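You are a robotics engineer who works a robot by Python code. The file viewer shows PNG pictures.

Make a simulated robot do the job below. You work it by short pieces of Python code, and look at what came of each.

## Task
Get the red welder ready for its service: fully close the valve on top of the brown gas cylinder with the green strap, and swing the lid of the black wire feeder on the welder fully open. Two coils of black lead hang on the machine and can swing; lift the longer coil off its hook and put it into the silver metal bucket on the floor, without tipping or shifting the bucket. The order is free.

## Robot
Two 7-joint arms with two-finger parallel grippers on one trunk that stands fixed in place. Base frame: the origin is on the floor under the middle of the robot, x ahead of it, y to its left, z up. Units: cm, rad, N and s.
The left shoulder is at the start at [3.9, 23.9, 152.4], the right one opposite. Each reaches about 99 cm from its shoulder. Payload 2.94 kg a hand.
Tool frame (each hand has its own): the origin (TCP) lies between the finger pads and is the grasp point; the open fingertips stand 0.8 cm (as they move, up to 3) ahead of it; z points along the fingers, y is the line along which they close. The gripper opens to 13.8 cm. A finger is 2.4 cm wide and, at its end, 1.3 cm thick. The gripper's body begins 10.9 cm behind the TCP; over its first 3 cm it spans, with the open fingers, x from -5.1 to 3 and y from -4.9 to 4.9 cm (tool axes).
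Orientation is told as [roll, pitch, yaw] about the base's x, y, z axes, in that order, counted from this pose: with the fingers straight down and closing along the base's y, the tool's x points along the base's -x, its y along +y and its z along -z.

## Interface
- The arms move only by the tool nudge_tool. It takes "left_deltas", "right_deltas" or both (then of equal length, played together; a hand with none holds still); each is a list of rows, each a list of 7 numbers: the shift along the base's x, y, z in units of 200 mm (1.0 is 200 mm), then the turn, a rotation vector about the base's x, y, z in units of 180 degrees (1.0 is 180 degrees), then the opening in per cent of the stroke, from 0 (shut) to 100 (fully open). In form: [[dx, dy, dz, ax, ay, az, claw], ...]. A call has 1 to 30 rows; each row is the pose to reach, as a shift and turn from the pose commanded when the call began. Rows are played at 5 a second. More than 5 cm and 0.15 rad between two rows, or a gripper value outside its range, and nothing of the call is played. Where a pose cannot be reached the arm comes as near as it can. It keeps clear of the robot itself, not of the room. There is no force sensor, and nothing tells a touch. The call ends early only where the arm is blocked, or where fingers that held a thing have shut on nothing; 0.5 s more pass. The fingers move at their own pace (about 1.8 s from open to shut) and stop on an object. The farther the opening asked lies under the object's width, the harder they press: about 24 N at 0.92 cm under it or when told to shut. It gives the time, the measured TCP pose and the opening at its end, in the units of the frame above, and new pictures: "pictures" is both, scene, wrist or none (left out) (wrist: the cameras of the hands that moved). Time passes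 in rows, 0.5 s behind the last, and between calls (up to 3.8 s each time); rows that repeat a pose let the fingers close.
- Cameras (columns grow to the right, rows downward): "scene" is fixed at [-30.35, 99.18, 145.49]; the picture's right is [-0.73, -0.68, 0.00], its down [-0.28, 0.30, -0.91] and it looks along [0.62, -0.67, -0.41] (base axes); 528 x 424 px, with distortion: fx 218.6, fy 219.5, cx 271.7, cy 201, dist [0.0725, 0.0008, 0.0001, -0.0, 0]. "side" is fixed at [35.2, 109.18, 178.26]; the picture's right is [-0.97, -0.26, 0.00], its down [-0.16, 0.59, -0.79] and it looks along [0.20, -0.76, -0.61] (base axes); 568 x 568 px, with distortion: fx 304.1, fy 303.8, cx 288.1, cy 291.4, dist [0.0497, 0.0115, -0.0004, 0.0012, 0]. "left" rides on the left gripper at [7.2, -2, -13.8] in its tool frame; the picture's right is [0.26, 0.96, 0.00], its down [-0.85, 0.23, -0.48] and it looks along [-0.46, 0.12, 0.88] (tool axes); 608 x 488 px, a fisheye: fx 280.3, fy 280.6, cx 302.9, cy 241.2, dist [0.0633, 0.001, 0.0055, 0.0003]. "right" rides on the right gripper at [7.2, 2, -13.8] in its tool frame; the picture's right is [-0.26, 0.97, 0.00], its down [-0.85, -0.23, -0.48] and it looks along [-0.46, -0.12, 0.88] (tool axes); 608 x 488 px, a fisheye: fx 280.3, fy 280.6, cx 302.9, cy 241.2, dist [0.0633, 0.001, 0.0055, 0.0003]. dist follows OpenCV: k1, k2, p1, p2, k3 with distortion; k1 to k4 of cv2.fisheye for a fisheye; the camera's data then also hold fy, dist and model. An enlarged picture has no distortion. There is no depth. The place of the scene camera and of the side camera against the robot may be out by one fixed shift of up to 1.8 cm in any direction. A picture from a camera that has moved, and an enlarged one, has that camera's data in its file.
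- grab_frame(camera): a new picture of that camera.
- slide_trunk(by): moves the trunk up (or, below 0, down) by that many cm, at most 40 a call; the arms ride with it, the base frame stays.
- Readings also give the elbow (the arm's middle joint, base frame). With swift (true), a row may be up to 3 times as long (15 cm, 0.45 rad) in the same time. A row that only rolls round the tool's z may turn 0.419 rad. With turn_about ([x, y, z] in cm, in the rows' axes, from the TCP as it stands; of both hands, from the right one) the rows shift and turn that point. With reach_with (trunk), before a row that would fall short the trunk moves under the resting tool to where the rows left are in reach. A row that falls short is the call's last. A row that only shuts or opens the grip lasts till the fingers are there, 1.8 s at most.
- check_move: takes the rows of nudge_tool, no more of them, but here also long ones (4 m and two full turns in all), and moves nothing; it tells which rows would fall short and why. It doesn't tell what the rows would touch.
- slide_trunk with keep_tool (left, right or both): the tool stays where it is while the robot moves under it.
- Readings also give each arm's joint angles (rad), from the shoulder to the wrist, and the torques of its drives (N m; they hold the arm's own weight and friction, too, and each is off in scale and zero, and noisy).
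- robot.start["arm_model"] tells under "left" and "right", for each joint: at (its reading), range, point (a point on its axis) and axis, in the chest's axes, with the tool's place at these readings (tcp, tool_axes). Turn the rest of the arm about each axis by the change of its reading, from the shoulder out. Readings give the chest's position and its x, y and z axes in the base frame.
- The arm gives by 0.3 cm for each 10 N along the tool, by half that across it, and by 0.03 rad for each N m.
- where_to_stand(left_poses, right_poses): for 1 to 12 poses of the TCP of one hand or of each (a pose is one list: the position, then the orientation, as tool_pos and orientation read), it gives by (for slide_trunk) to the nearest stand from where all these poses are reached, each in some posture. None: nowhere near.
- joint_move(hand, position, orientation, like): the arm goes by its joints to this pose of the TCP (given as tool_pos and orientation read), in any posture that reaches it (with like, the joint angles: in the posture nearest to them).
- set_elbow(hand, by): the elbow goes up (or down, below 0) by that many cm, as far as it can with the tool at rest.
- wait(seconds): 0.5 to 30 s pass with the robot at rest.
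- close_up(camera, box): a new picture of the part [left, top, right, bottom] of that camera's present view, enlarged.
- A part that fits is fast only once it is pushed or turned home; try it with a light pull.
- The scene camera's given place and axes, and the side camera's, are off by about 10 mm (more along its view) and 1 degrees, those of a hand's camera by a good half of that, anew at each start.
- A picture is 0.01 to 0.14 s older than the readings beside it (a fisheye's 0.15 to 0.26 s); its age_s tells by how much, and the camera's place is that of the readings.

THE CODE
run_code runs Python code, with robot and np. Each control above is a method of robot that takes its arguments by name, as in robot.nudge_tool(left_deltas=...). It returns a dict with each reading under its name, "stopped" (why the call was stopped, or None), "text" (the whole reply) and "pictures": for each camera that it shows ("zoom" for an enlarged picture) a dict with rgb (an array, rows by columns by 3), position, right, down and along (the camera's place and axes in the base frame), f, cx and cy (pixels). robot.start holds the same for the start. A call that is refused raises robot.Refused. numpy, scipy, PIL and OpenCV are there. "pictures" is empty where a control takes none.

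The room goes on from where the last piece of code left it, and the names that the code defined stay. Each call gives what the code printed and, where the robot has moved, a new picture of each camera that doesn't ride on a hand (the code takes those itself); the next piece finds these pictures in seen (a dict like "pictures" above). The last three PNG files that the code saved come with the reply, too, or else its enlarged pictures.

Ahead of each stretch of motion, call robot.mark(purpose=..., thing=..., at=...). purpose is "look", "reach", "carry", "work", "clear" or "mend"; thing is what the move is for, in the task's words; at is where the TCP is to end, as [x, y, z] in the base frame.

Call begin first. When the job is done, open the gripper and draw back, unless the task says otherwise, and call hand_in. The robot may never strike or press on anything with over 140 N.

Request:
begin()

```text
The code runs in /workdir/runs/start0.
time_s: 0.0
left_tool_pos: [40.33, 48.86, 161.16]
left_orientation: [0.004, 0.001, -0.002]
left_grip_width: 13.77
left_joint angles: [2.166, 0.187, 1.45, 1.73, 0.923, 1.939, 1.457]
left_joint torques: [18.05, 2.77, -7.62, -4.68, 0.93, 0.08, 0.06]
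left_elbow: [34.9, 16.57, 172.49]
right_tool_pos: [48.91, -35.88, 161.04]
right_orientation: [-0.002, -0.001, 0.0]
right_grip_width: 13.78
right_joint angles: [2.217, -0.042, 1.576, 1.658, 1.012, 2.011, 1.799]
right_joint torques: [13.08, 7.84, -7.31, -2.71, 0.84, -0.26, 0.28]
right_elbow: [32.82, -8.37, 170.4]
trunk travel left (down, up): [-66.2, 7.2]
chest position: [0.11, -0.04, 149.17]
chest axes: [[1.0, -0.0002, -0.0016], [0.0002, 1.0, -0.0001], [0.0016, 0.0001, 1.0]]
at 0 s; pictures: scene, side
```

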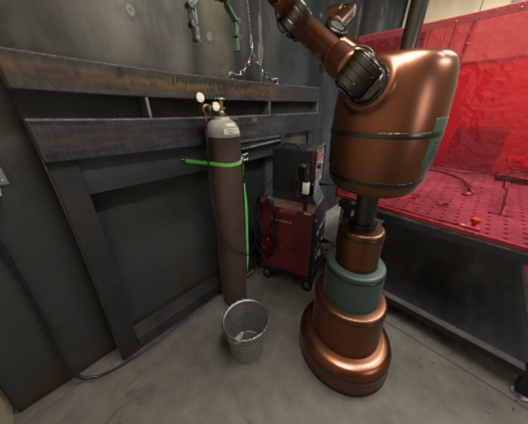

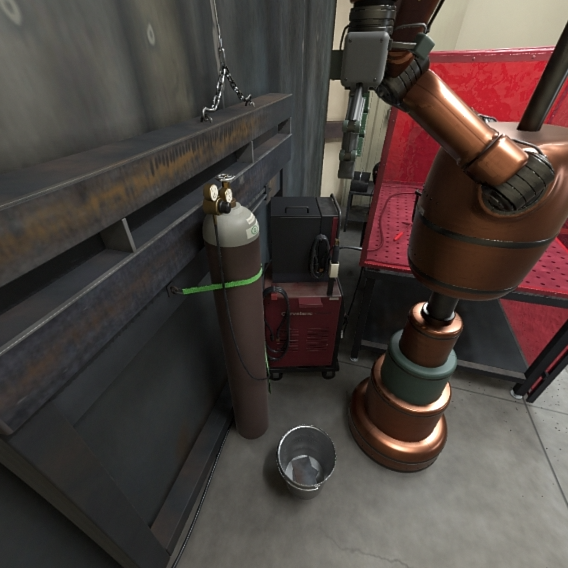

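```python
import numpy as np, cv2, json
from PIL import Image
print(robot.start.keys())
print(robot.start['arm_model'])
for k,v in robot.start['pictures'].items():
    print(k,{a:b for a,b in v.items() if a!='rgb'})
def save(p,name,scale=1):
    im=Image.fromarray(p['rgb'] if isinstance(p,dict) else p)
    if scale!=1: im=im.resize((int(im.width*scale),int(im.height*scale)),Image.LANCZOS)
    im.save(name)
z1=robot.close_up(camera='side',box=[240,180,380,320])
z2=robot.close_up(camera='side',box=[240,260,380,400])
z3=robot.close_up(camera='scene',box=[220,125,380,295])
for i,z in enumerate([z1,z2,z3]):
    print(z['text']); p=z['pictures']['zoom']; print(p['rgb'].shape,{a:b for a,b in p.items() if a!='rgb'})
```

```text
dict_keys(['stopped', 'text', 'time_s', 'left_tool_pos', 'left_orientation', 'left_grip_width', 'left_joint angles', 'left_joint torques', 'left_elbow', 'right_tool_pos', 'right_orientation', 'right_grip_width', 'right_joint angles', 'right_joint torques', 'right_elbow', 'trunk travel left (down, up)', 'chest position', 'chest axes', 'pictures', 'arm_model'])
{'left': {'at': [2.16613, 0.18762, 1.45072, 1.72945, 0.9238, 1.93993, 1.45735], 'range': [[-1.15192, 2.96706], [-0.40143, 2.56563], [-2.56563, 2.56563], [0.03491, 2.51327], [-2.86234, 2.86234], [-2.00713, 2.00713], [-3.00197, 3.00197]], 'point': [[1.96, 17.48, 0.02], [3.76, 23.87, 3.28], [13.0, 20.81, 8.88], [34.64, 16.52, 23.39], [36.06, 26.36, 29.17], [40.1, 48.87, 37.68], [40.11, 48.87, 32.18]], 'axis': [[0.0001, -0.9553, -0.2956], [-0.561, -0.2448, 0.7908], [-0.8226, 0.2719, -0.4994], [-0.5681, -0.3545, 0.7427], [0.1053, -0.9264, -0.3616], [-0.9937, -0.1122, -0.0019], [-0.0018, -0.0011, 1.0]], 'slides': [False, False, False, False, False, False, False], 'tcp': [40.14, 48.9, 11.98], 'tool_axes':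 [[-1.0, 0.0011, -0.0018], [0.0011, 1.0, 0.0011], [0.0018, 0.0011, -1.0]]}, 'right': {'at': [2.2157, -0.04171, 1.57533, 1.65771, 1.01264, 2.00992, 1.79891], 'range': [[-1.15192, 2.96706], [-0.40143, 2.56563], [-2.56563, 2.56563], [0.03491, 2.51327], [-2.86234, 2.86234], [-2.00713, 2.00713], [-3.00197, 3.00197]], 'point': [[1.96, -17.51, 0.01], [3.7, -23.87, 3.35], [12.16, -18.39, 8.32], [32.74, -8.28, 21.4], [37.45, -16.72, 27.65], [48.62, -35.93, 37.71], [48.64, -35.94, 32.21]], 'axis': [[-0.0001, -0.9554, 0.2954], [0.6014, -0.2361, -0.7633], [0.7528, 0.4875, 0.4423], [0.6002, -0.2323, -0.7654], [0.204, -0.8808, 0.4272], [0.9739, 0.2269, 0.0029], [0.0033, -0.0015, -1.0]], 'slides': [False, False, False, False, False, False, False], 'tcp': [48.71, -35.97, 12.01], 'tool_axes': [[-1.0, -0.0008, -0.0033], [-0.0008, 1.0, -0.0015], [0.0033, -0.0015, -1.0]]}}
scene {'position': array([-30.35,  99.18, 145.49]), 'right': array([-0.7325, -0.6808,  0.    ]), 'down': array([-0.2822,  0.3037, -0.91  ]), 'along': array([ 0.6195, -0.6666, -0.4146]), 'f': 218.6, 'cx': 271.7, 'cy': 201.0, 'fy': 219.5, 'dist': array([ 0.0725,  0.0008,  0.0001, -0.    ,  0.    ]), 'model': 'radial', 'age_s': 0.119}
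right {'position': array([ 41.65, -34.01, 174.8 ]), 'right': array([ 2.630e-01,  9.648e-01, -7.000e-04]), 'down': array([ 0.8477, -0.2308,  0.4775]), 'along': array([ 0.4606, -0.1262, -0.8786]), 'f': 280.3, 'cx': 302.9, 'cy': 241.2, 'fy': 280.6, 'dist': array([0.0633, 0.001 , 0.0055, 0.0003]), 'model': 'fisheye', 'age_s': 0.168}
left {'position': array([ 33.11,  46.96, 174.74]), 'right': array([-2.592e-01,  9.658e-01,  7.000e-04]), 'down': array([0.8501, 0.2279, 0.4748]), 'along': array([ 0.4584,  0.1237, -0.8801]), 'f': 280.3, 'cx': 302.9, 'cy': 241.2, 'fy': 280.6, 'dist': array([0.0633, 0.001 , 0.0055, 0.0003]), 'model': 'fisheye', 'age_s': 0.237}
side {'position': array([ 35.2 , 109.18, 178.26]), 'right': array([-0.966 , -0.2584,  0.    ]), 'down': array([-0.1579,  0.5905, -0.7915]), 'along': array([ 0.2045, -0.7646, -0.6112]), 'f': 304.1, 'cx': 288.1, 'cy': 291.4, 'fy': 303.8, 'dist': array([ 0.0497,  0.0115, -0.0004,  0.0012,  0.    ]), 'model': 'radial', 'age_s': 0.115}
4.07 times; it has an f, cx and cy of its own
(568, 568, 3) {'position': array([ 35.2 , 109.18, 178.26]), 'right': array([-0.966 , -0.2584,  0.    ]), 'down': array([-0.1579,  0.5905, -0.7915]), 'along': array([ 0.2045, -0.7646, -0.6112]), 'f': 1239.1, 'cx': 195.8, 'cy': 451.1, 'age_s': 0.115}
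4.07 times; it has an f, cx and cy of its own
(568, 568, 3) {'position': array([ 35.2 , 109.18, 178.26]), 'right': array([-0.966 , -0.2584,  0.    ]), 'down': array([-0.1579,  0.5905, -0.7915]), 'along': array([ 0.2045, -0.7646, -0.6112]), 'f': 1239.1, 'cx': 195.7, 'cy': 127.9, 'age_s': 0.115}
2.54 times; it has an f, cx and cy of its own
(425, 528, 3) {'position': array([-30.35,  99.18, 145.49]), 'right': array([-0.7325, -0.6808,  0.    ]), 'down': array([-0.2822,  0.3037, -0.91  ]), 'along': array([ 0.6195, -0.6666, -0.4146]), 'f': 555.3, 'cx': 194.0, 'cy': 190.4, 'age_s': 0.119}
at 0 s; pictures: 002_zoom.png, 003_zoom.png, 004_zoom.png
```

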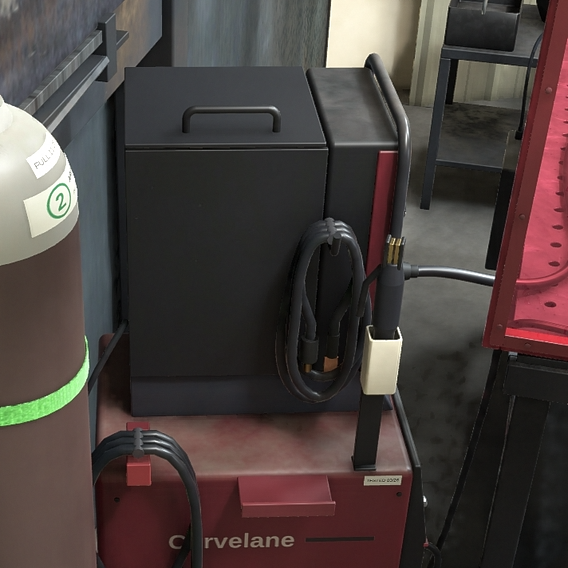

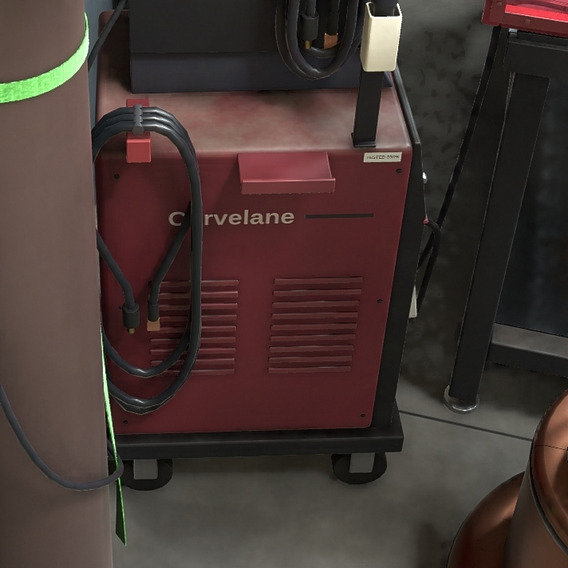

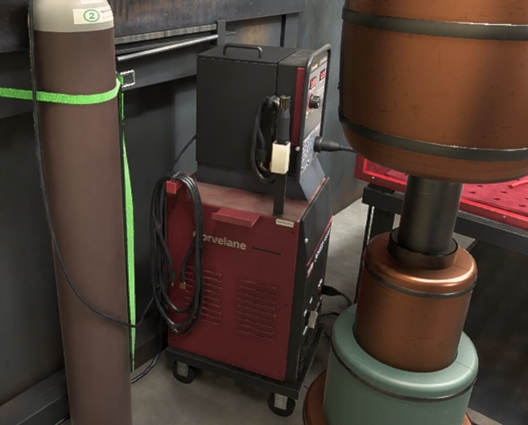

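```python
Z={}
def zoom(cam,box,name=None):
    p=robot.close_up(camera=cam,box=box)['pictures']['zoom']
    if name: Z[name]=p; save(p,name+'.png')
    return p
Z['side_feeder']=z1['pictures']['zoom'];Z['side_welder']=z2['pictures']['zoom'];Z['scene_welder']=z3['pictures']['zoom']
a=zoom('side',[175,155,270,250]); Z['side_valve']=a
b=zoom('scene',[175,78,263,148]); Z['scene_valve']=b
print(a['rgb'].shape,b['rgb'].shape)
W=np.zeros((568,568+528,3),np.uint8); W[:,:568]=a['rgb']; W[:b['rgb'].shape[0],568:]=b['rgb']; save(W,'valve.png')
save(robot.start['pictures']['left'],'l.png',1.6)
save(robot.start['pictures']['right'],'r.png',1.6)
```

```text
(568, 568, 3) (425, 528, 3)
at 0 s; pictures: valve.png, l.png, r.png
```

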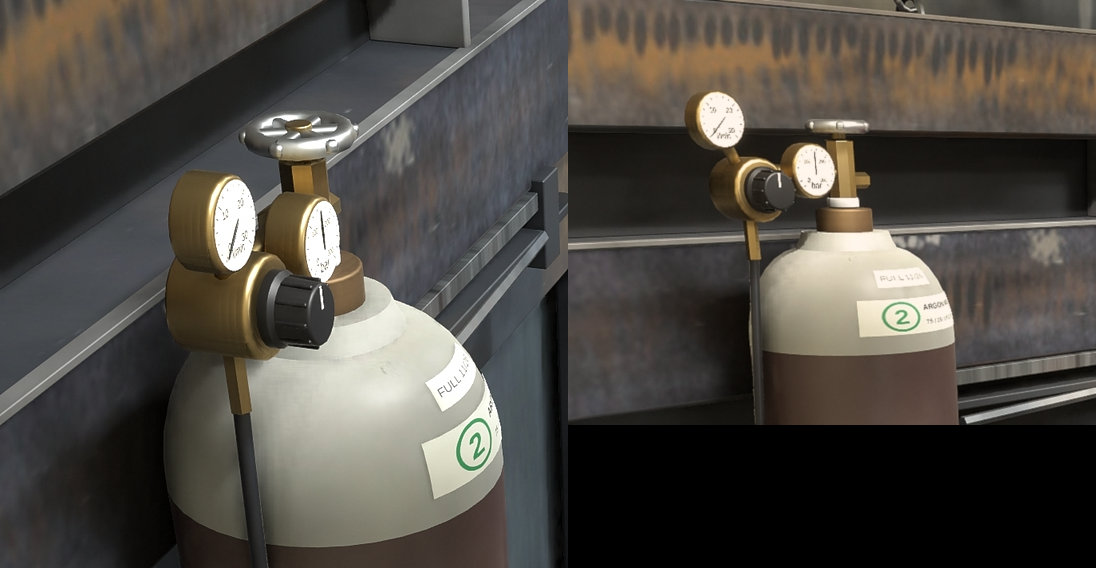

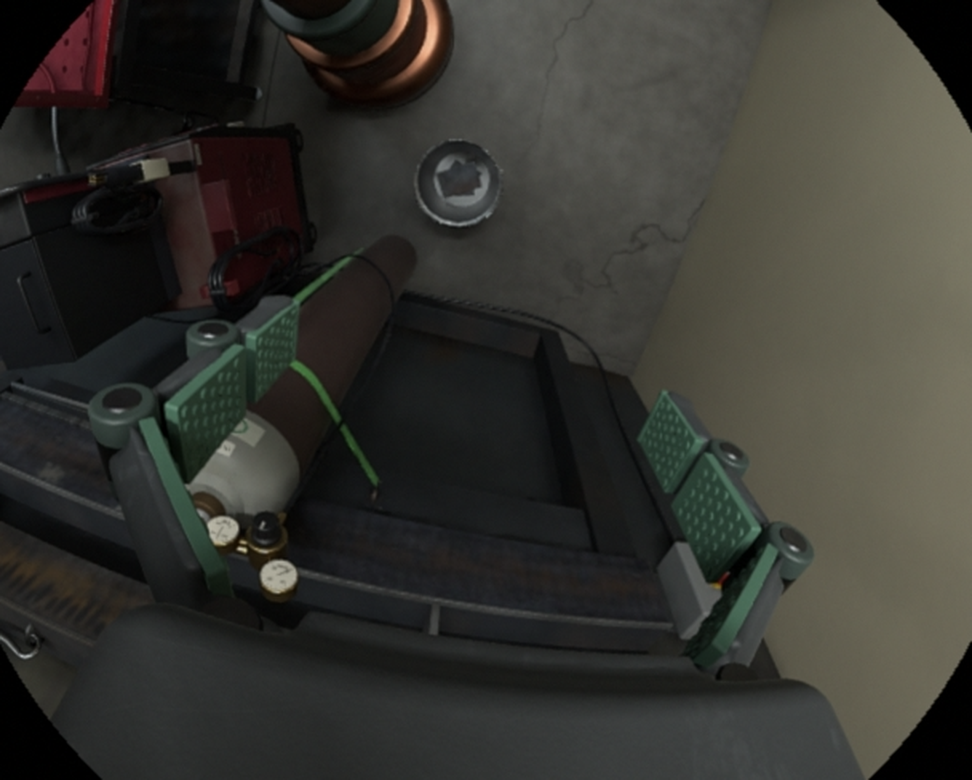

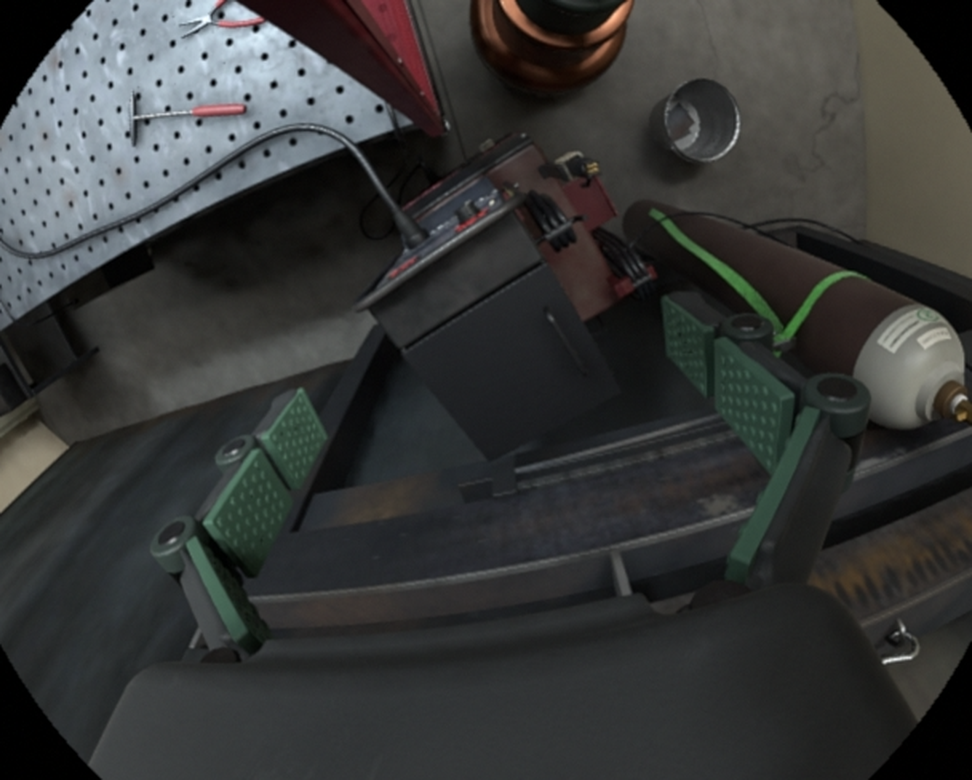

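```python
def ray(p,uv):
    u,v=uv
    fx=p['f'];fy=p.get('fy',fx)
    K=np.array([[fx,0,p['cx']],[0,fy,p['cy']],[0,0,1.]])
    if 'dist' in p:
        pt=np.array([[[u,v]]],float)
        if p['model']=='fisheye': x,y=cv2.fisheye.undistortPoints(pt,K,np.array(p['dist'],float))[0,0]
        else: x,y=cv2.undistortPoints(pt,K,np.array(p['dist'],float))[0,0]
    else: x,y=(u-p['cx'])/fx,(v-p['cy'])/fy
    d=x*np.array(p['right'])+y*np.array(p['down'])+np.array(p['along'])
    return np.array(p['position'],float),d/np.linalg.norm(d)
def proj(p,X):
    X=np.atleast_2d(np.array(X,float))-np.array(p['position'])
    c=np.stack([X@p['right'],X@p['down'],X@p['along']],1)
    fx=p['f'];fy=p.get('fy',fx)
    K=np.array([[fx,0,p['cx']],[0,fy,p['cy']],[0,0,1.]])
    if 'dist' in p:
        if p['model']=='fisheye': r=cv2.fisheye.projectPoints(c[None],np.zeros(3),np.zeros(3),K,np.array(p['dist'],float))[0].reshape(-1,2)
        else: r=cv2.projectPoints(c,np.zeros(3),np.zeros(3),K,np.array(p['dist'],float))[0].reshape(-1,2)
    else: r=np.stack([fx*c[:,0]/c[:,2]+p['cx'],fy*c[:,1]/c[:,2]+p['cy']],1)
    return r if len(r)>1 else r[0]
def tri(*obs):
    A=np.zeros((3,3));b=np.zeros(3);R=[]
    for p,uv in obs:
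        o,d=ray(p,uv);M=np.eye(3)-np.outer(d,d);A+=M;b+=M@o;R.append((o,M))
    X=np.linalg.solve(A,b)
    return X.round(2),[round(float(np.linalg.norm(M@(X-o))),2) for o,M in R]
def onz(p,uv,z):
    o,d=ray(p,uv);return (o+d*(z-o[2])/d[2]).round(2)
def gam(a,g=0.6): return (255*(a/255.)**g).astype(np.uint8)
a=zoom('right',[220,70,440,300]);Z['r_feeder']=a;save(gam(a['rgb']),'a.png',1.6)
b=zoom('left',[0,70,210,240]);Z['l_feeder']=b;save(gam(b['rgb']),'b.png',1.6)
c=zoom('left',[235,70,340,160]);Z['l_bucket']=c;save(gam(c['rgb']),'c.png',1.6)
for p in (a,b,c): print(p['rgb'].shape,{a:b for a,b in p.items() if a!='rgb'})
```

```text
(608, 608, 3) {'position': array([ 41.65, -34.01, 174.8 ]), 'right': array([ 2.630e-01,  9.648e-01, -7.000e-04]), 'down': array([ 0.8477, -0.2308,  0.4775]), 'along': array([ 0.4606, -0.1262, -0.8786]), 'f': 633.8, 'cx': 225.0, 'cy': 464.0, 'age_s': 0.168}
(608, 608, 3) {'position': array([ 33.11,  46.96, 174.74]), 'right': array([-2.592e-01,  9.658e-01,  7.000e-04]), 'down': array([0.8501, 0.2279, 0.4748]), 'along': array([ 0.4584,  0.1237, -0.8801]), 'f': 284.1, 'cx': 609.1, 'cy': 609.1, 'age_s': 0.237}
(608, 608, 3) {'position': array([ 33.11,  46.96, 174.74]), 'right': array([-2.592e-01,  9.658e-01,  7.000e-04]), 'down': array([0.8501, 0.2279, 0.4748]), 'along': array([ 0.4584,  0.1237, -0.8801]), 'f': 1440.1, 'cx': 394.8, 'cy': 1014.7, 'age_s': 0.237}
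at 0 s; pictures: a.png, b.png, c.png
```

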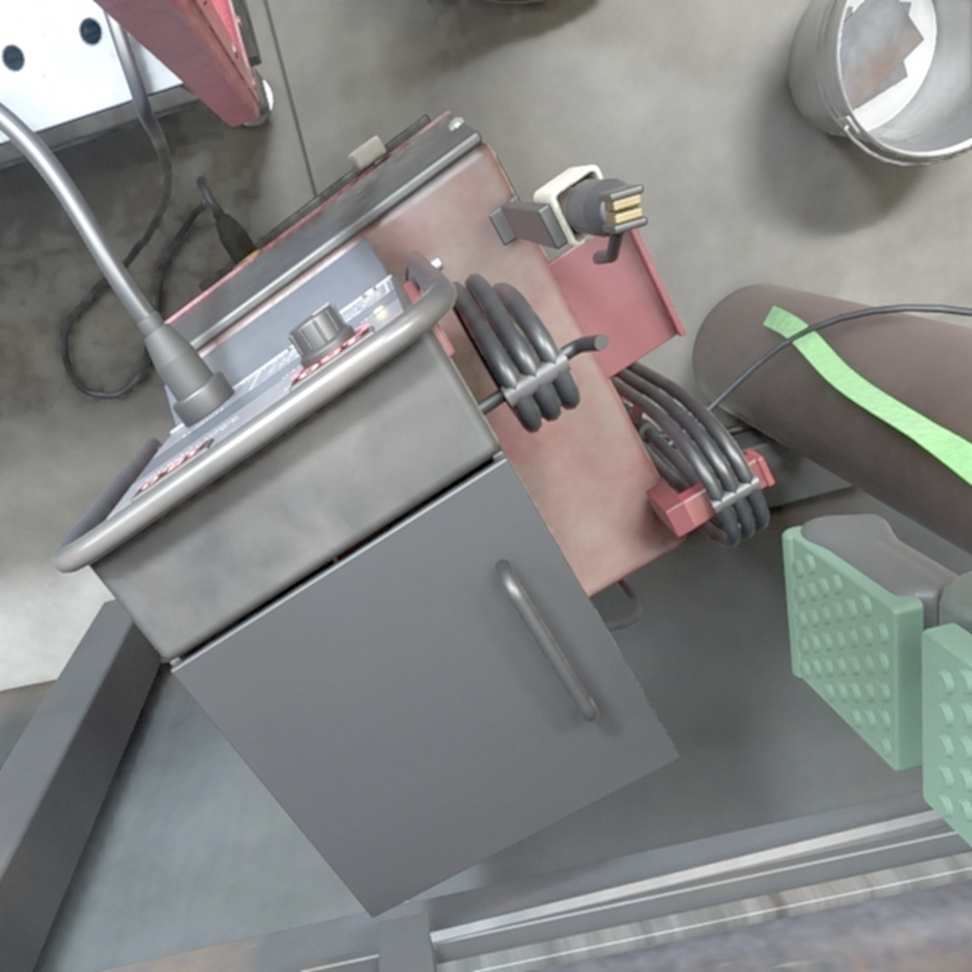

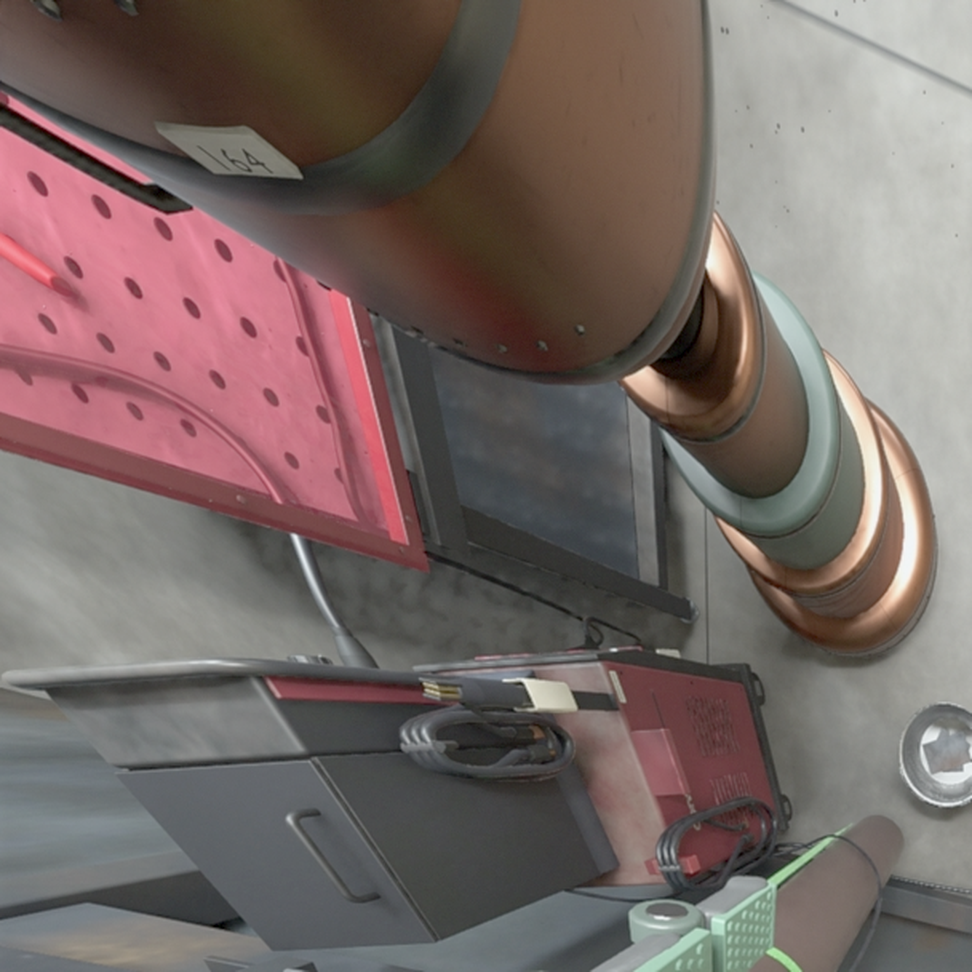

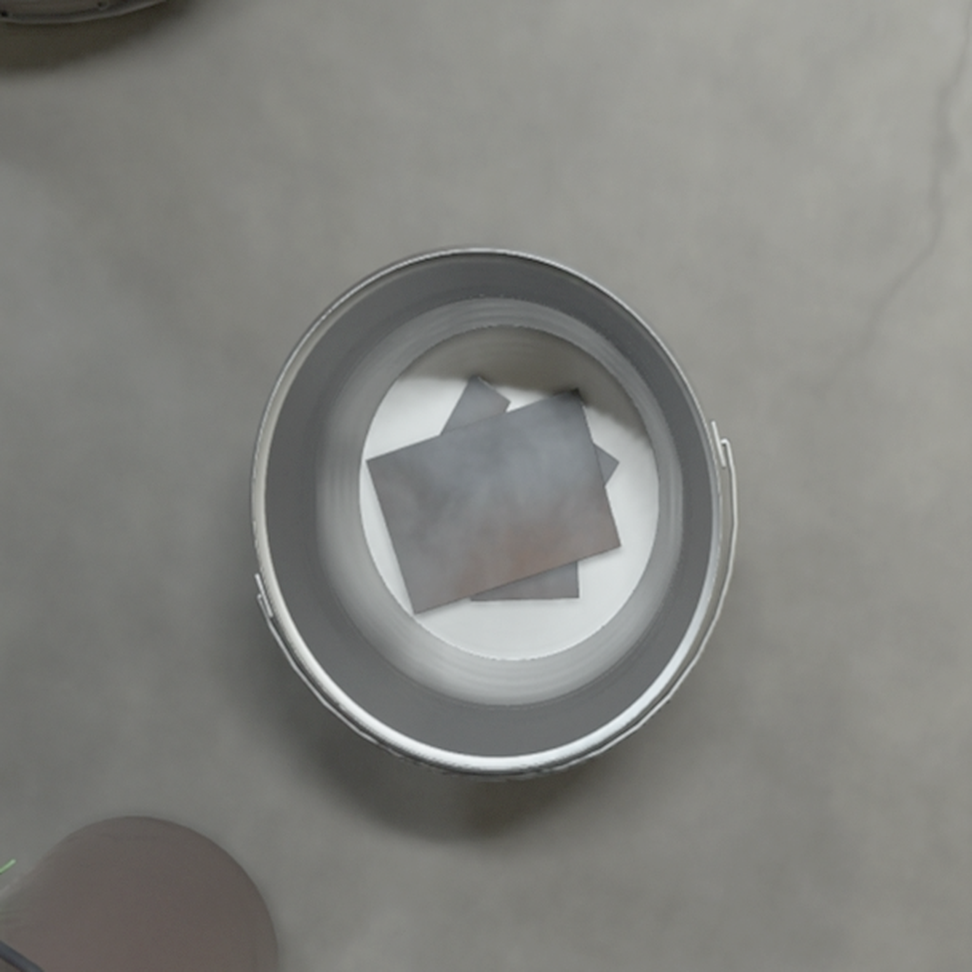

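```python
s=lambda u,v:((u+.5)/1.6-.5,(v+.5)/1.6-.5)
rf,lf,sf,sw,cw=Z['r_feeder'],Z['l_feeder'],Z['side_feeder'],Z['side_welder'],Z['scene_welder']
P={}
P['A']=[(rf,s(505,457)),(lf,s(312,760)),(sf,(326,145)),(cw,(277,63))]
P['B']=[(rf,s(678,757)),(lf,s(436,941)),(sf,(126,146)),(cw,(197,56))]
P['C']=[(rf,s(172,667)),(lf,s(117,773)),(sf,(302,67))]
P['D']=[(rf,s(373,916)),(lf,s(270,950)),(sf,(125,68))]
P['hf1']=[(rf,s(502,566)),(lf,s(317,812)),(sf,(276,130))]
P['hf2']=[(rf,s(592,716)),(lf,s(377,896)),(sf,(186,130))]
P['tie']=[(rf,s(735,495)),(sw,(138,116)),(lf,s(668,865))]
P['tie2']=[(rf,s(537,380)),(sf,(332,228)),(lf,s(420,745))]
P['wheel']=[(Z['side_valve'],(299,124)),(Z['scene_valve'],(838-568,121))]
for k,v in P.items(): print(k,tri(*v))
a=zoom('right',[355,125,430,200]);Z['r_hook']=a;save(gam(a['rgb']),'a.png',1.6)
b=zoom('left',[115,130,205,205]);Z['l_hook']=b;save(gam(b['rgb']),'b.png',1.6)
c=zoom('scene',[225,190,313,265]);Z['scene_hook']=c;save(gam(c['rgb']),'c.png',1.6)
```

```text
A (array([ 56.83, -29.26, 115.06]), [0.26, 0.66, 1.76, 1.25])
B (array([ 79.56, -21.85, 115.12]), [0.34, 0.87, 2.07, 1.46])
C (array([ 63.94, -52.1 , 116.23]), [0.36, 1.4, 1.15])
D (array([ 86.39, -44.9 , 116.35]), [0.38, 1.45, 1.26])
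hf1 (array([ 62.89, -30.66, 116.24]), [0.38, 1.35, 1.16])
hf2 (array([ 73.45, -27.11, 116.6 ]), [0.75, 1.57, 1.2])
tie (array([73.36, -7.53, 84.07]), [0.43, 1.2, 1.51])
tie2 (array([ 54.44, -25.63, 106.89]), [0.48, 1.01, 1.22])
wheel (array([ 79.85,  20.59, 147.25]), [1.36, 1.36])
at 0 s; pictures: a.png, b.png, c.png
```

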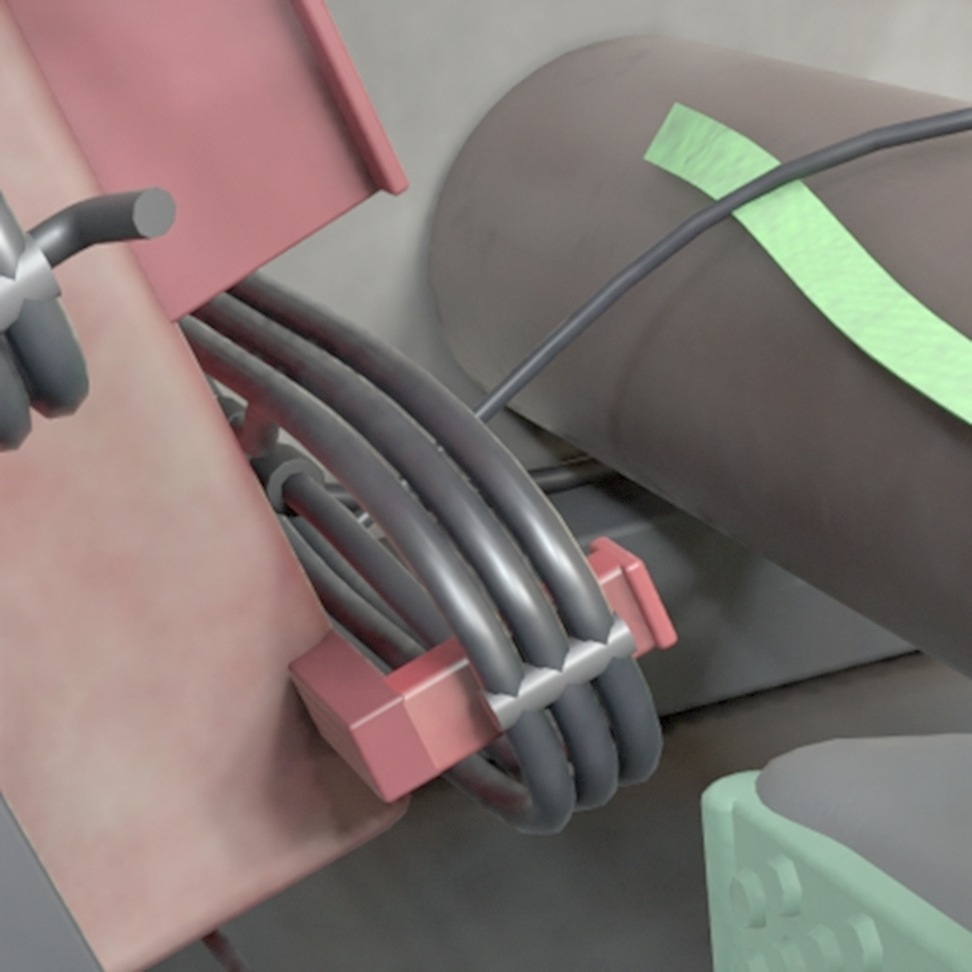

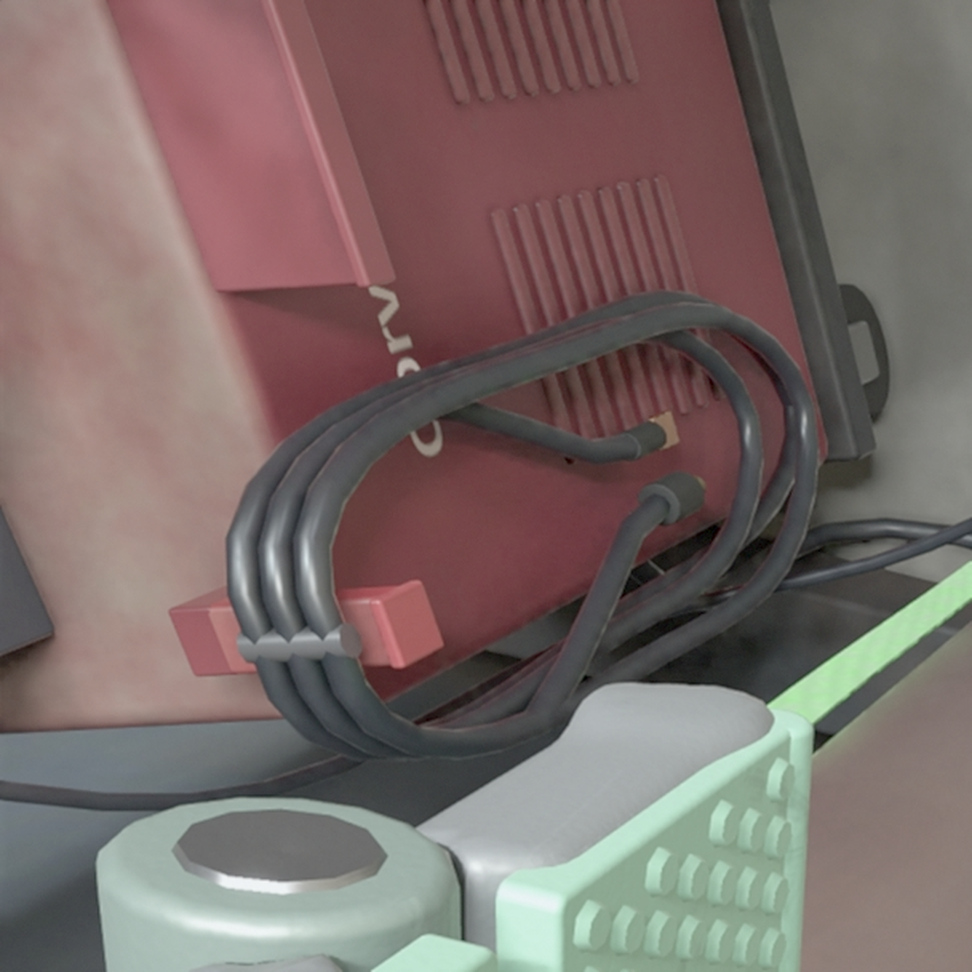

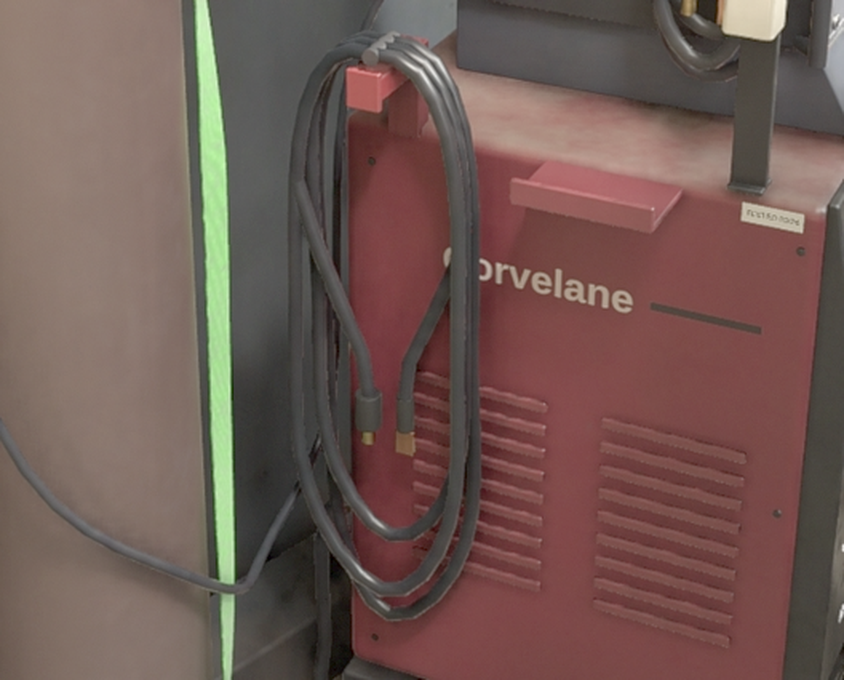

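```python
def mosaic(ps,name,g=0.7):
    H=max(p['rgb'].shape[0] for p in ps);W=608*len(ps)
    M=np.zeros((H,W,3),np.uint8)
    for i,p in enumerate(ps):
        h,w=p['rgb'].shape[:2];M[:h,608*i:608*i+w]=gam(p['rgb'],g)
    save(M,name)
Z['side_bucket']=zoom('side',[260,415,355,510]);Z['scene_bucket']=zoom('scene',[200,292,294,368]);Z['r_bucket']=zoom('right',[395,35,480,120])
mosaic([Z['side_bucket'],Z['scene_bucket'],Z['r_bucket']],'a.png')
Z['side_grip']=zoom('side',[300,85,400,185]);Z['scene_grip']=zoom('scene',[170,0,258,70])
mosaic([Z['side_grip'],Z['scene_grip']],'b.png')
Z['l_valve']=zoom('left',[105,260,205,385]);Z['r_valve']=zoom('right',[530,185,608,280])
mosaic([Z['l_valve'],Z['r_valve']],'c.png')
```

```text
at 0 s; pictures: a.png, b.png, c.png
```

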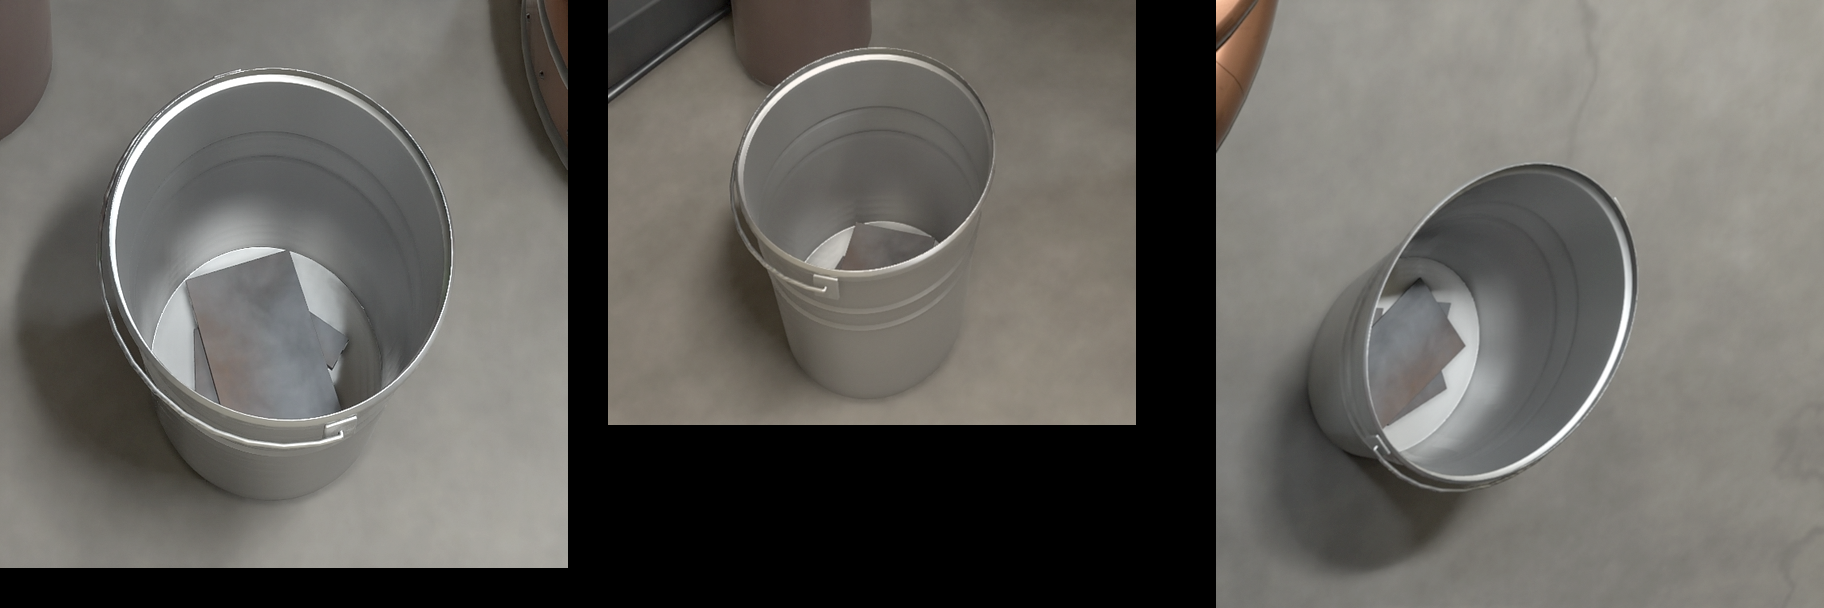

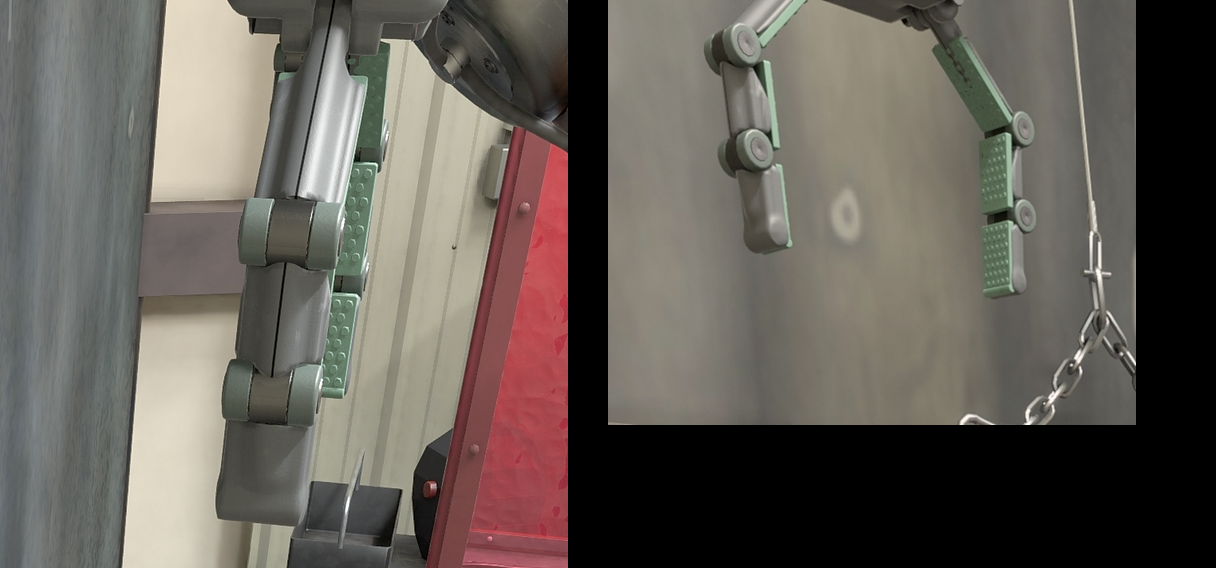

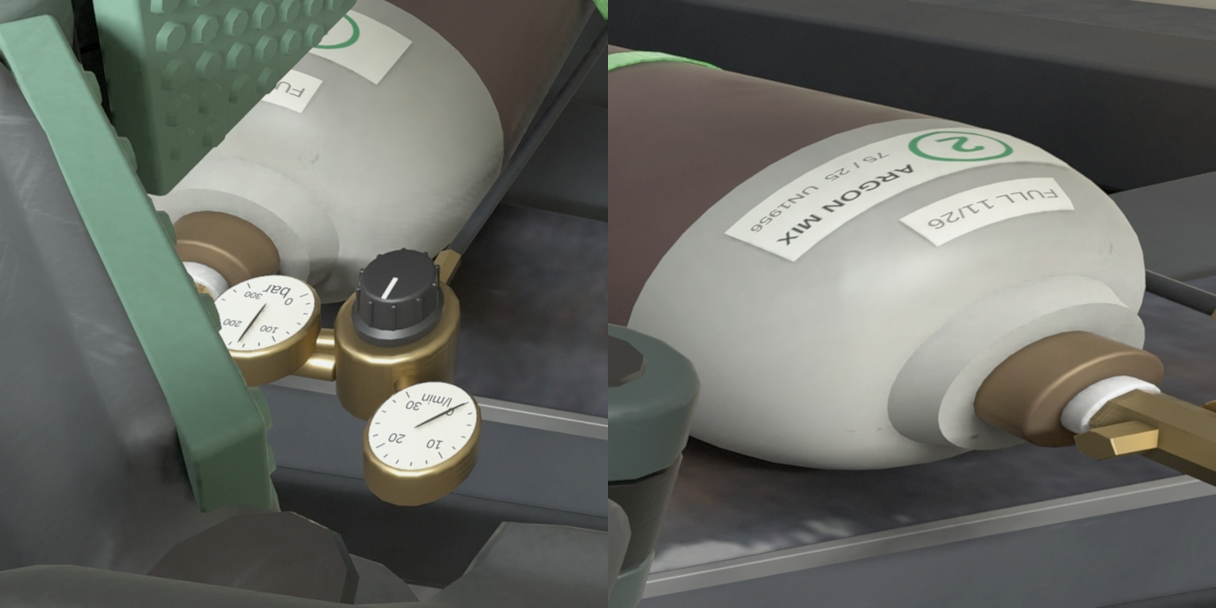

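```python
from scipy.spatial.transform import Rotation as Rot
from scipy.optimize import least_squares
for k in ['scene','side','left','right']: Z[{'left':'l','right':'r'}.get(k,k)+'_full0']=robot.start['pictures'][k]
def tag():
    for k,p in Z.items(): p['cam']={'l':'left','r':'right'}.get(k.split('_')[0],k.split('_')[0])
tag()
lv,sv,cv_,rv=Z['l_valve'],Z['side_valve'],Z['scene_valve'],Z['r_valve']
P['gflow']=[(lv,(421,425)),(sv,(234,225)),(cv_,(151,120))]
P['gbar']=[(lv,(262,312)),(sv,(322,238)),(cv_,(245,170))]
P['knob']=[(lv,(398,276)),(sv,(319,314)),(cv_,(211,191))]
P['two']=[(rv,(353,146)),(sv,(475,445)),(cv_,(333,317))]
P['L1']=[(sv,(421,444)),(cv_,(289,302)),(lv,(377,84))]
P['L2']=[(sv,(433,498)),(cv_,(291,336)),(lv,(411,41))]
P['L3']=[(sv,(426,381)),(cv_,(305,271)),(lv,(302,112)),(rv,(465,209))]
P['L4']=[(sv,(443,412)),(cv_,(311,287)),(lv,(321,79)),(rv,(446,178))]
lb,sb,cb,rb=Z['l_bucket'],Z['side_bucket'],Z['scene_bucket'],Z['r_bucket']
P['p1']=[(lb,s(367,460)),(sb,(289,251))]
P['p2']=[(lb,s(415,614)),(sb,(187,281)),(cb,(249,224))]
P['p3']=[(lb,s(578,389)),(rb,(205,279))]
P['p4']=[(lb,s(620,545)),(rb,(249,346))]
rh,lh,ch=Z['r_hook'],Z['l_hook'],Z['scene_hook']
P['lip1']=[(rh,s(637,557)),(lh,s(380,598)),(ch,s(378,75))]
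P['lip2']=[(rh,s(672,645)),(lh,s(402,667)),(ch,s(347,70))]
P['tray']=[(rh,s(168,320)),(lh,s(216,290)),(ch,s(547,160)),(sw,(238,153))]
P['tie']=[(rh,s(563,673)),(sw,(138,116)),(lh,s(294,644)),(ch,s(381,48))]
T0=np.array(robot.start['left_tool_pos'])
sg,cg=Z['side_grip'],Z['scene_grip']
KN=[(cg,(377,297),T0+[1.1,-6.9,-.8]),(cg,(405,293),T0+[-1.1,-6.9,-.8]),(cg,(183,246),T0+[-1.1,6.9,-.8]),(sg,(345,397),T0+[-1.1,-6.9,-.8]),(sg,(218,518),T0+[1.2,7.7,-.7]),(sg,(303,525),T0+[-1.2,7.7,-.7])]
CAMS=['scene','side','left','right']
COR={c:np.zeros(6) for c in CAMS}
def cray(p,uv,cor=None):
    cor=COR if cor is None else cor
    key=(id(p),tuple(uv))
    if key not in RC: RC[key]=ray(p,uv)
    o,d=RC[key];c=cor[p['cam']]
    B=np.stack([p['right'],p['down'],p['along']],1)
    return o+B@c[:3],Rot.from_rotvec(B@c[3:]).apply(d)
RC={}
def cp(p):
    c=COR[p['cam']];B=np.stack([p['right'],p['down'],p['along']],1);R=Rot.from_rotvec(B@c[3:])
    q=dict(p);q['position']=p['position']+B@c[:3]
    for k in('right','down','along'): q[k]=R.apply(np.array(p[k]))
    return q
def ctri(*obs): return tri(*[(cp(p),uv) for p,uv in obs])
def BA(verbose=True):
    global X
    names=list(P);x0=np.concatenate([np.concatenate([COR[c] for c in CAMS]),np.zeros(3)]+[ctri(*P[n])[0] for n in names])
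    def f(x):
        cor={c:x[6*i:6*i+6] for i,c in enumerate(CAMS)};sh=x[24:27];r=[sh/1.0]
        for c in CAMS:
            if c in('scene','side'):
                p=robot.start['pictures'][c];B=np.stack([p['right'],p['down'],p['along']],1)
                r+= [(cor[c][:3]-B.T@sh)/np.array([.6,.6,1.0]),cor[c][3:]/0.012]
            else: r+=[cor[c][:3]/.35,cor[c][3:]/0.007]
        for i,n in enumerate(names):
            Xp=x[27+3*i:30+3*i]
            for p,uv in P[n]:
                o,d=cray(p,uv,cor);v=Xp-o;r.append(np.cross(d,v)/(0.05+0.0012*np.linalg.norm(v)))
        for p,uv,Xp in KN:
            o,d=cray(p,uv,cor);r.append(np.cross(d,Xp-o)/0.25)
        g=lambda n:x[27+3*names.index(n):30+3*names.index(n)]
        r.append(np.array([g('A')[2]-g('B')[2],g('A')[2]-g('C')[2],g('B')[2]-g('D')[2]])/0.2)
        r.append(np.array([g(n)[2]-2 for n in('p1','p2','p3','p4')])/2)
        return np.concatenate(r)
    R=least_squares(f,x0,loss='soft_l1');x=R.x
    for i,c in enumerate(CAMS): COR[c]=x[6*i:6*i+6];print(c,COR[c][:3].round(2),np.degrees(COR[c][3:]).round(2))
    X={n:x[27+3*i:30+3*i] for i,n in enumerate(names)}
    print('cost',R.cost)
    if verbose:
        for n in names: print(n,ctri(*P[n]))
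BA()
for p,uv,Xp in KN: print(proj(cp(p),Xp)-uv)
```

```text
scene [-0.94  0.22 -0.94] [ 0.23  0.55 -0.27]
side [-0.75  0.92  0.62] [-0.43  0.04 -0.8 ]
left [-0.02  0.1  -0.12] [-0.55 -0.11  0.04]
right [ 0.09  0.13 -0.02] [0.07 0.46 0.08]
cost 16.828893306568034
A (array([ 57.18, -28.95, 114.8 ]), [0.05, 0.12, 0.08, 0.23])
B (array([ 79.97, -21.49, 114.82]), [0.11, 0.05, 0.06, 0.08])
C (array([ 64.9 , -52.31, 114.82]), [0.16, 0.1, 0.07])
D (array([ 87.59, -44.94, 114.99]), [0.04, 0.16, 0.13])
hf1 (array([ 63.67, -30.37, 115.15]), [0.12, 0.09, 0.06])
hf2 (array([ 74.33, -26.76, 115.51]), [0.63, 0.3, 0.34])
tie (array([74.25, -6.49, 83.1 ]), [0.06, 0.15, 0.08, 0.19])
tie2 (array([ 55.09, -25.2 , 105.89]), [0.1, 0.03, 0.13])
wheel (array([ 80.03,  21.59, 146.61]), [0.01, 0.01])
gflow (array([ 77.02,  35.33, 146.51]), [0.08, 0.06, 0.12])
gbar (array([ 76.88,  26.81, 142.72]), [0.04, 0.12, 0.1])
knob (array([ 74.97,  31.83, 141.11]), [0.03, 0.02, 0.04])
two (array([ 70.75,  23.09, 130.49]), [0.04, 0.03, 0.03])
L1 (array([ 72.48,  26.58, 131.96]), [0.01, 0.06, 0.06])
L2 (array([ 71.8 ,  27.04, 129.1 ]), [0.04, 0.04, 0.05])
L3 (array([ 72.94,  24.2 , 134.41]), [0.07, 0.03, 0.06, 0.05])
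L4 (array([ 71.9 ,  24.5 , 133.06]), [0.1, 0.08, 0.02, 0.03])
p1 (array([43.89, 31.29,  1.57]), [0.01, 0.01])
p2 (array([52.27, 36.46,  1.98]), [0.03, 0.08, 0.08])
p3 (array([36.21, 43.97,  2.46]), [0.08, 0.08])
p4 (array([44.48, 49.03,  2.49]), [0.03, 0.03])
lip1 (array([71.74, -3.59, 82.11]), [0.13, 0.04, 0.13])
lip2 (array([74.62, -2.83, 82.  ]), [0.01, 0.01, 0.01])
tray (array([ 63.14, -14.55,  73.61]), [0.12, 0.06, 0.09, 0.04])
[ 0.28678962 -1.35476857]
[-2.86940708 -2.13813402]
[0.75634307 2.86585236]
[-2.47209867  0.9427944 ]
[ 2.62427999 -2.19204946]
[-0.63933791 -1.18675562]
at 0 s; pictures: none, as the robot has not moved
```

```python
def onplane(p,uv,P0,n):
    o,d=ray(cp(p),uv);n=np.array(n,float);return (o+d*((np.array(P0)-o)@n)/(d@n)).round(2)
# wheel
print('wheel edge',[onz(cp(sv),uv,146.0) for uv in[(239,137),(359,129)]], [onplane(cv_,uv,X['wheel'],[.82,-.57,0]) for uv in[(237,126),(301,127),(270,120),(270,134),(243,143),(147,92)]])
# handle
print('bar',ctri((rf,s(512,583)),(lf,s(293,820)),(sf,(272,110))),ctri((rf,s(588,706)),(lf,s(350,896)),(sf,(192,110))))
u=X['B']-X['A'];u[2]=0;u/=np.linalg.norm(u);n=np.array([-u[1],u[0],0]);print('u,n',u,n,np.degrees(np.arctan2(u[1],u[0])),np.linalg.norm(X['A']-X['C']),(X['A']-X['C'])/np.linalg.norm(X['A']-X['C']))
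# coil in its mid plane
for uv in[(395,620),(478,300),(290,300),(381,35)]:
    q=onplane(ch,s(*uv),X['tie'],n);print('coil',q,(q-X['tie'])@u)
for uv in[(140,415),(202,230)]:
    q=onplane(sw,uv,X['tie'],n);print('coil',q,(q-X['tie'])@u)
print('short',onplane(sf,(315,403),X['tie2'],n))
# bucket rim
rim={'l':(lb,[s(*q) for q in[(475,247),(251,495),(728,520),(500,772),(320,315),(660,345),(330,705),(660,700)]]),'side':(sb,[(275,68),(453,250),(290,420),(108,230),(400,130),(410,365),(160,355)]),'scene':(cb,[(270,47),(386,145),(240,274),(128,175)]),'r':(rb,[(325,163),(421,270),(240,481),(151,370)])}
def f(x): return np.array([np.linalg.norm(onz2(cp(p),uv,x[2])[:2]-x[:2])-x[3] for p,l in rim.values() for uv in l])
def onz2(p,uv,z):
    o,d=ray(p,uv);return (o+d*(z-o[2])/d[2])
R=least_squares(f,[44,40,30,14]);print('bucket',R.x,R.fun.round(1));BK=R.x
Z['side_beam']=zoom('side',[90,60,310,280]);Z['scene_beam']=zoom('scene',[130,30,330,190]);Z['r_beam']=zoom('right',[340,270,600,430])
mosaic([Z['side_beam'],Z['scene_beam'],Z['r_beam']],'a.png')
Z['r_hinge']=zoom('right',[240,200,320,300]);Z['l_hinge']=zoom('left',[0,140,60,240]);Z['scene_lid']=zoom('scene',[262,128,350,198])
mosaic([Z['r_hinge'],Z['l_hinge'],Z['scene_lid']],'b.png',.55)
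tag()
save(gam(Z['side_full0']['rgb'],.75),'c.png',2)
```

```text
wheel edge [array([ 82.99,  22.65, 146.  ]), array([ 77.6 ,  19.61, 146.  ])] [array([ 81.71,  24.01, 146.16]), array([ 78.49,  19.37, 146.13]), array([ 80.03,  21.59, 146.68]), array([ 80.09,  21.67, 145.53]), array([ 81.49,  23.69, 144.77]), array([ 85.97,  30.13, 148.82])]
bar (array([ 64.11, -30.15, 117.7 ]), [0.29, 0.12, 0.17]) (array([ 73.25, -27.09, 117.79]), [0.21, 0.06, 0.15])
u,n [0.95074136 0.30998528 0.        ] [-0.30998528  0.95074136  0.        ] 18.05834350537996 24.63025664752683 [-3.10396427e-01  9.50607145e-01  3.37389506e-04]
coil [73.28 -6.79 25.63] -1.001659642686154
coil [65.84 -9.22 61.62] -8.82843956241686
coil [82.97 -3.63 57.19] 9.190577582644725
coil [74.32 -6.45 84.05] 0.09250636285096492
coil [74.9  -6.26 25.66] 0.7028335525858302
coil [66.4  -9.03 63.81] -8.237127199792198
short [ 55.31 -25.13  79.74]
bucket [43.80711841 41.04444935 26.56701797 13.68428804] [ 0.2  0.1  0.3 -0.   0.3 -0.2  0.2  0.2 -0.2  0.  -0.   0.  -0.5 -0.1
 -0.4  0.   0.  -0.   0.1  0.1 -0.1 -0.1 -0. ]
at 0 s; pictures: a.png, b.png, c.png
```

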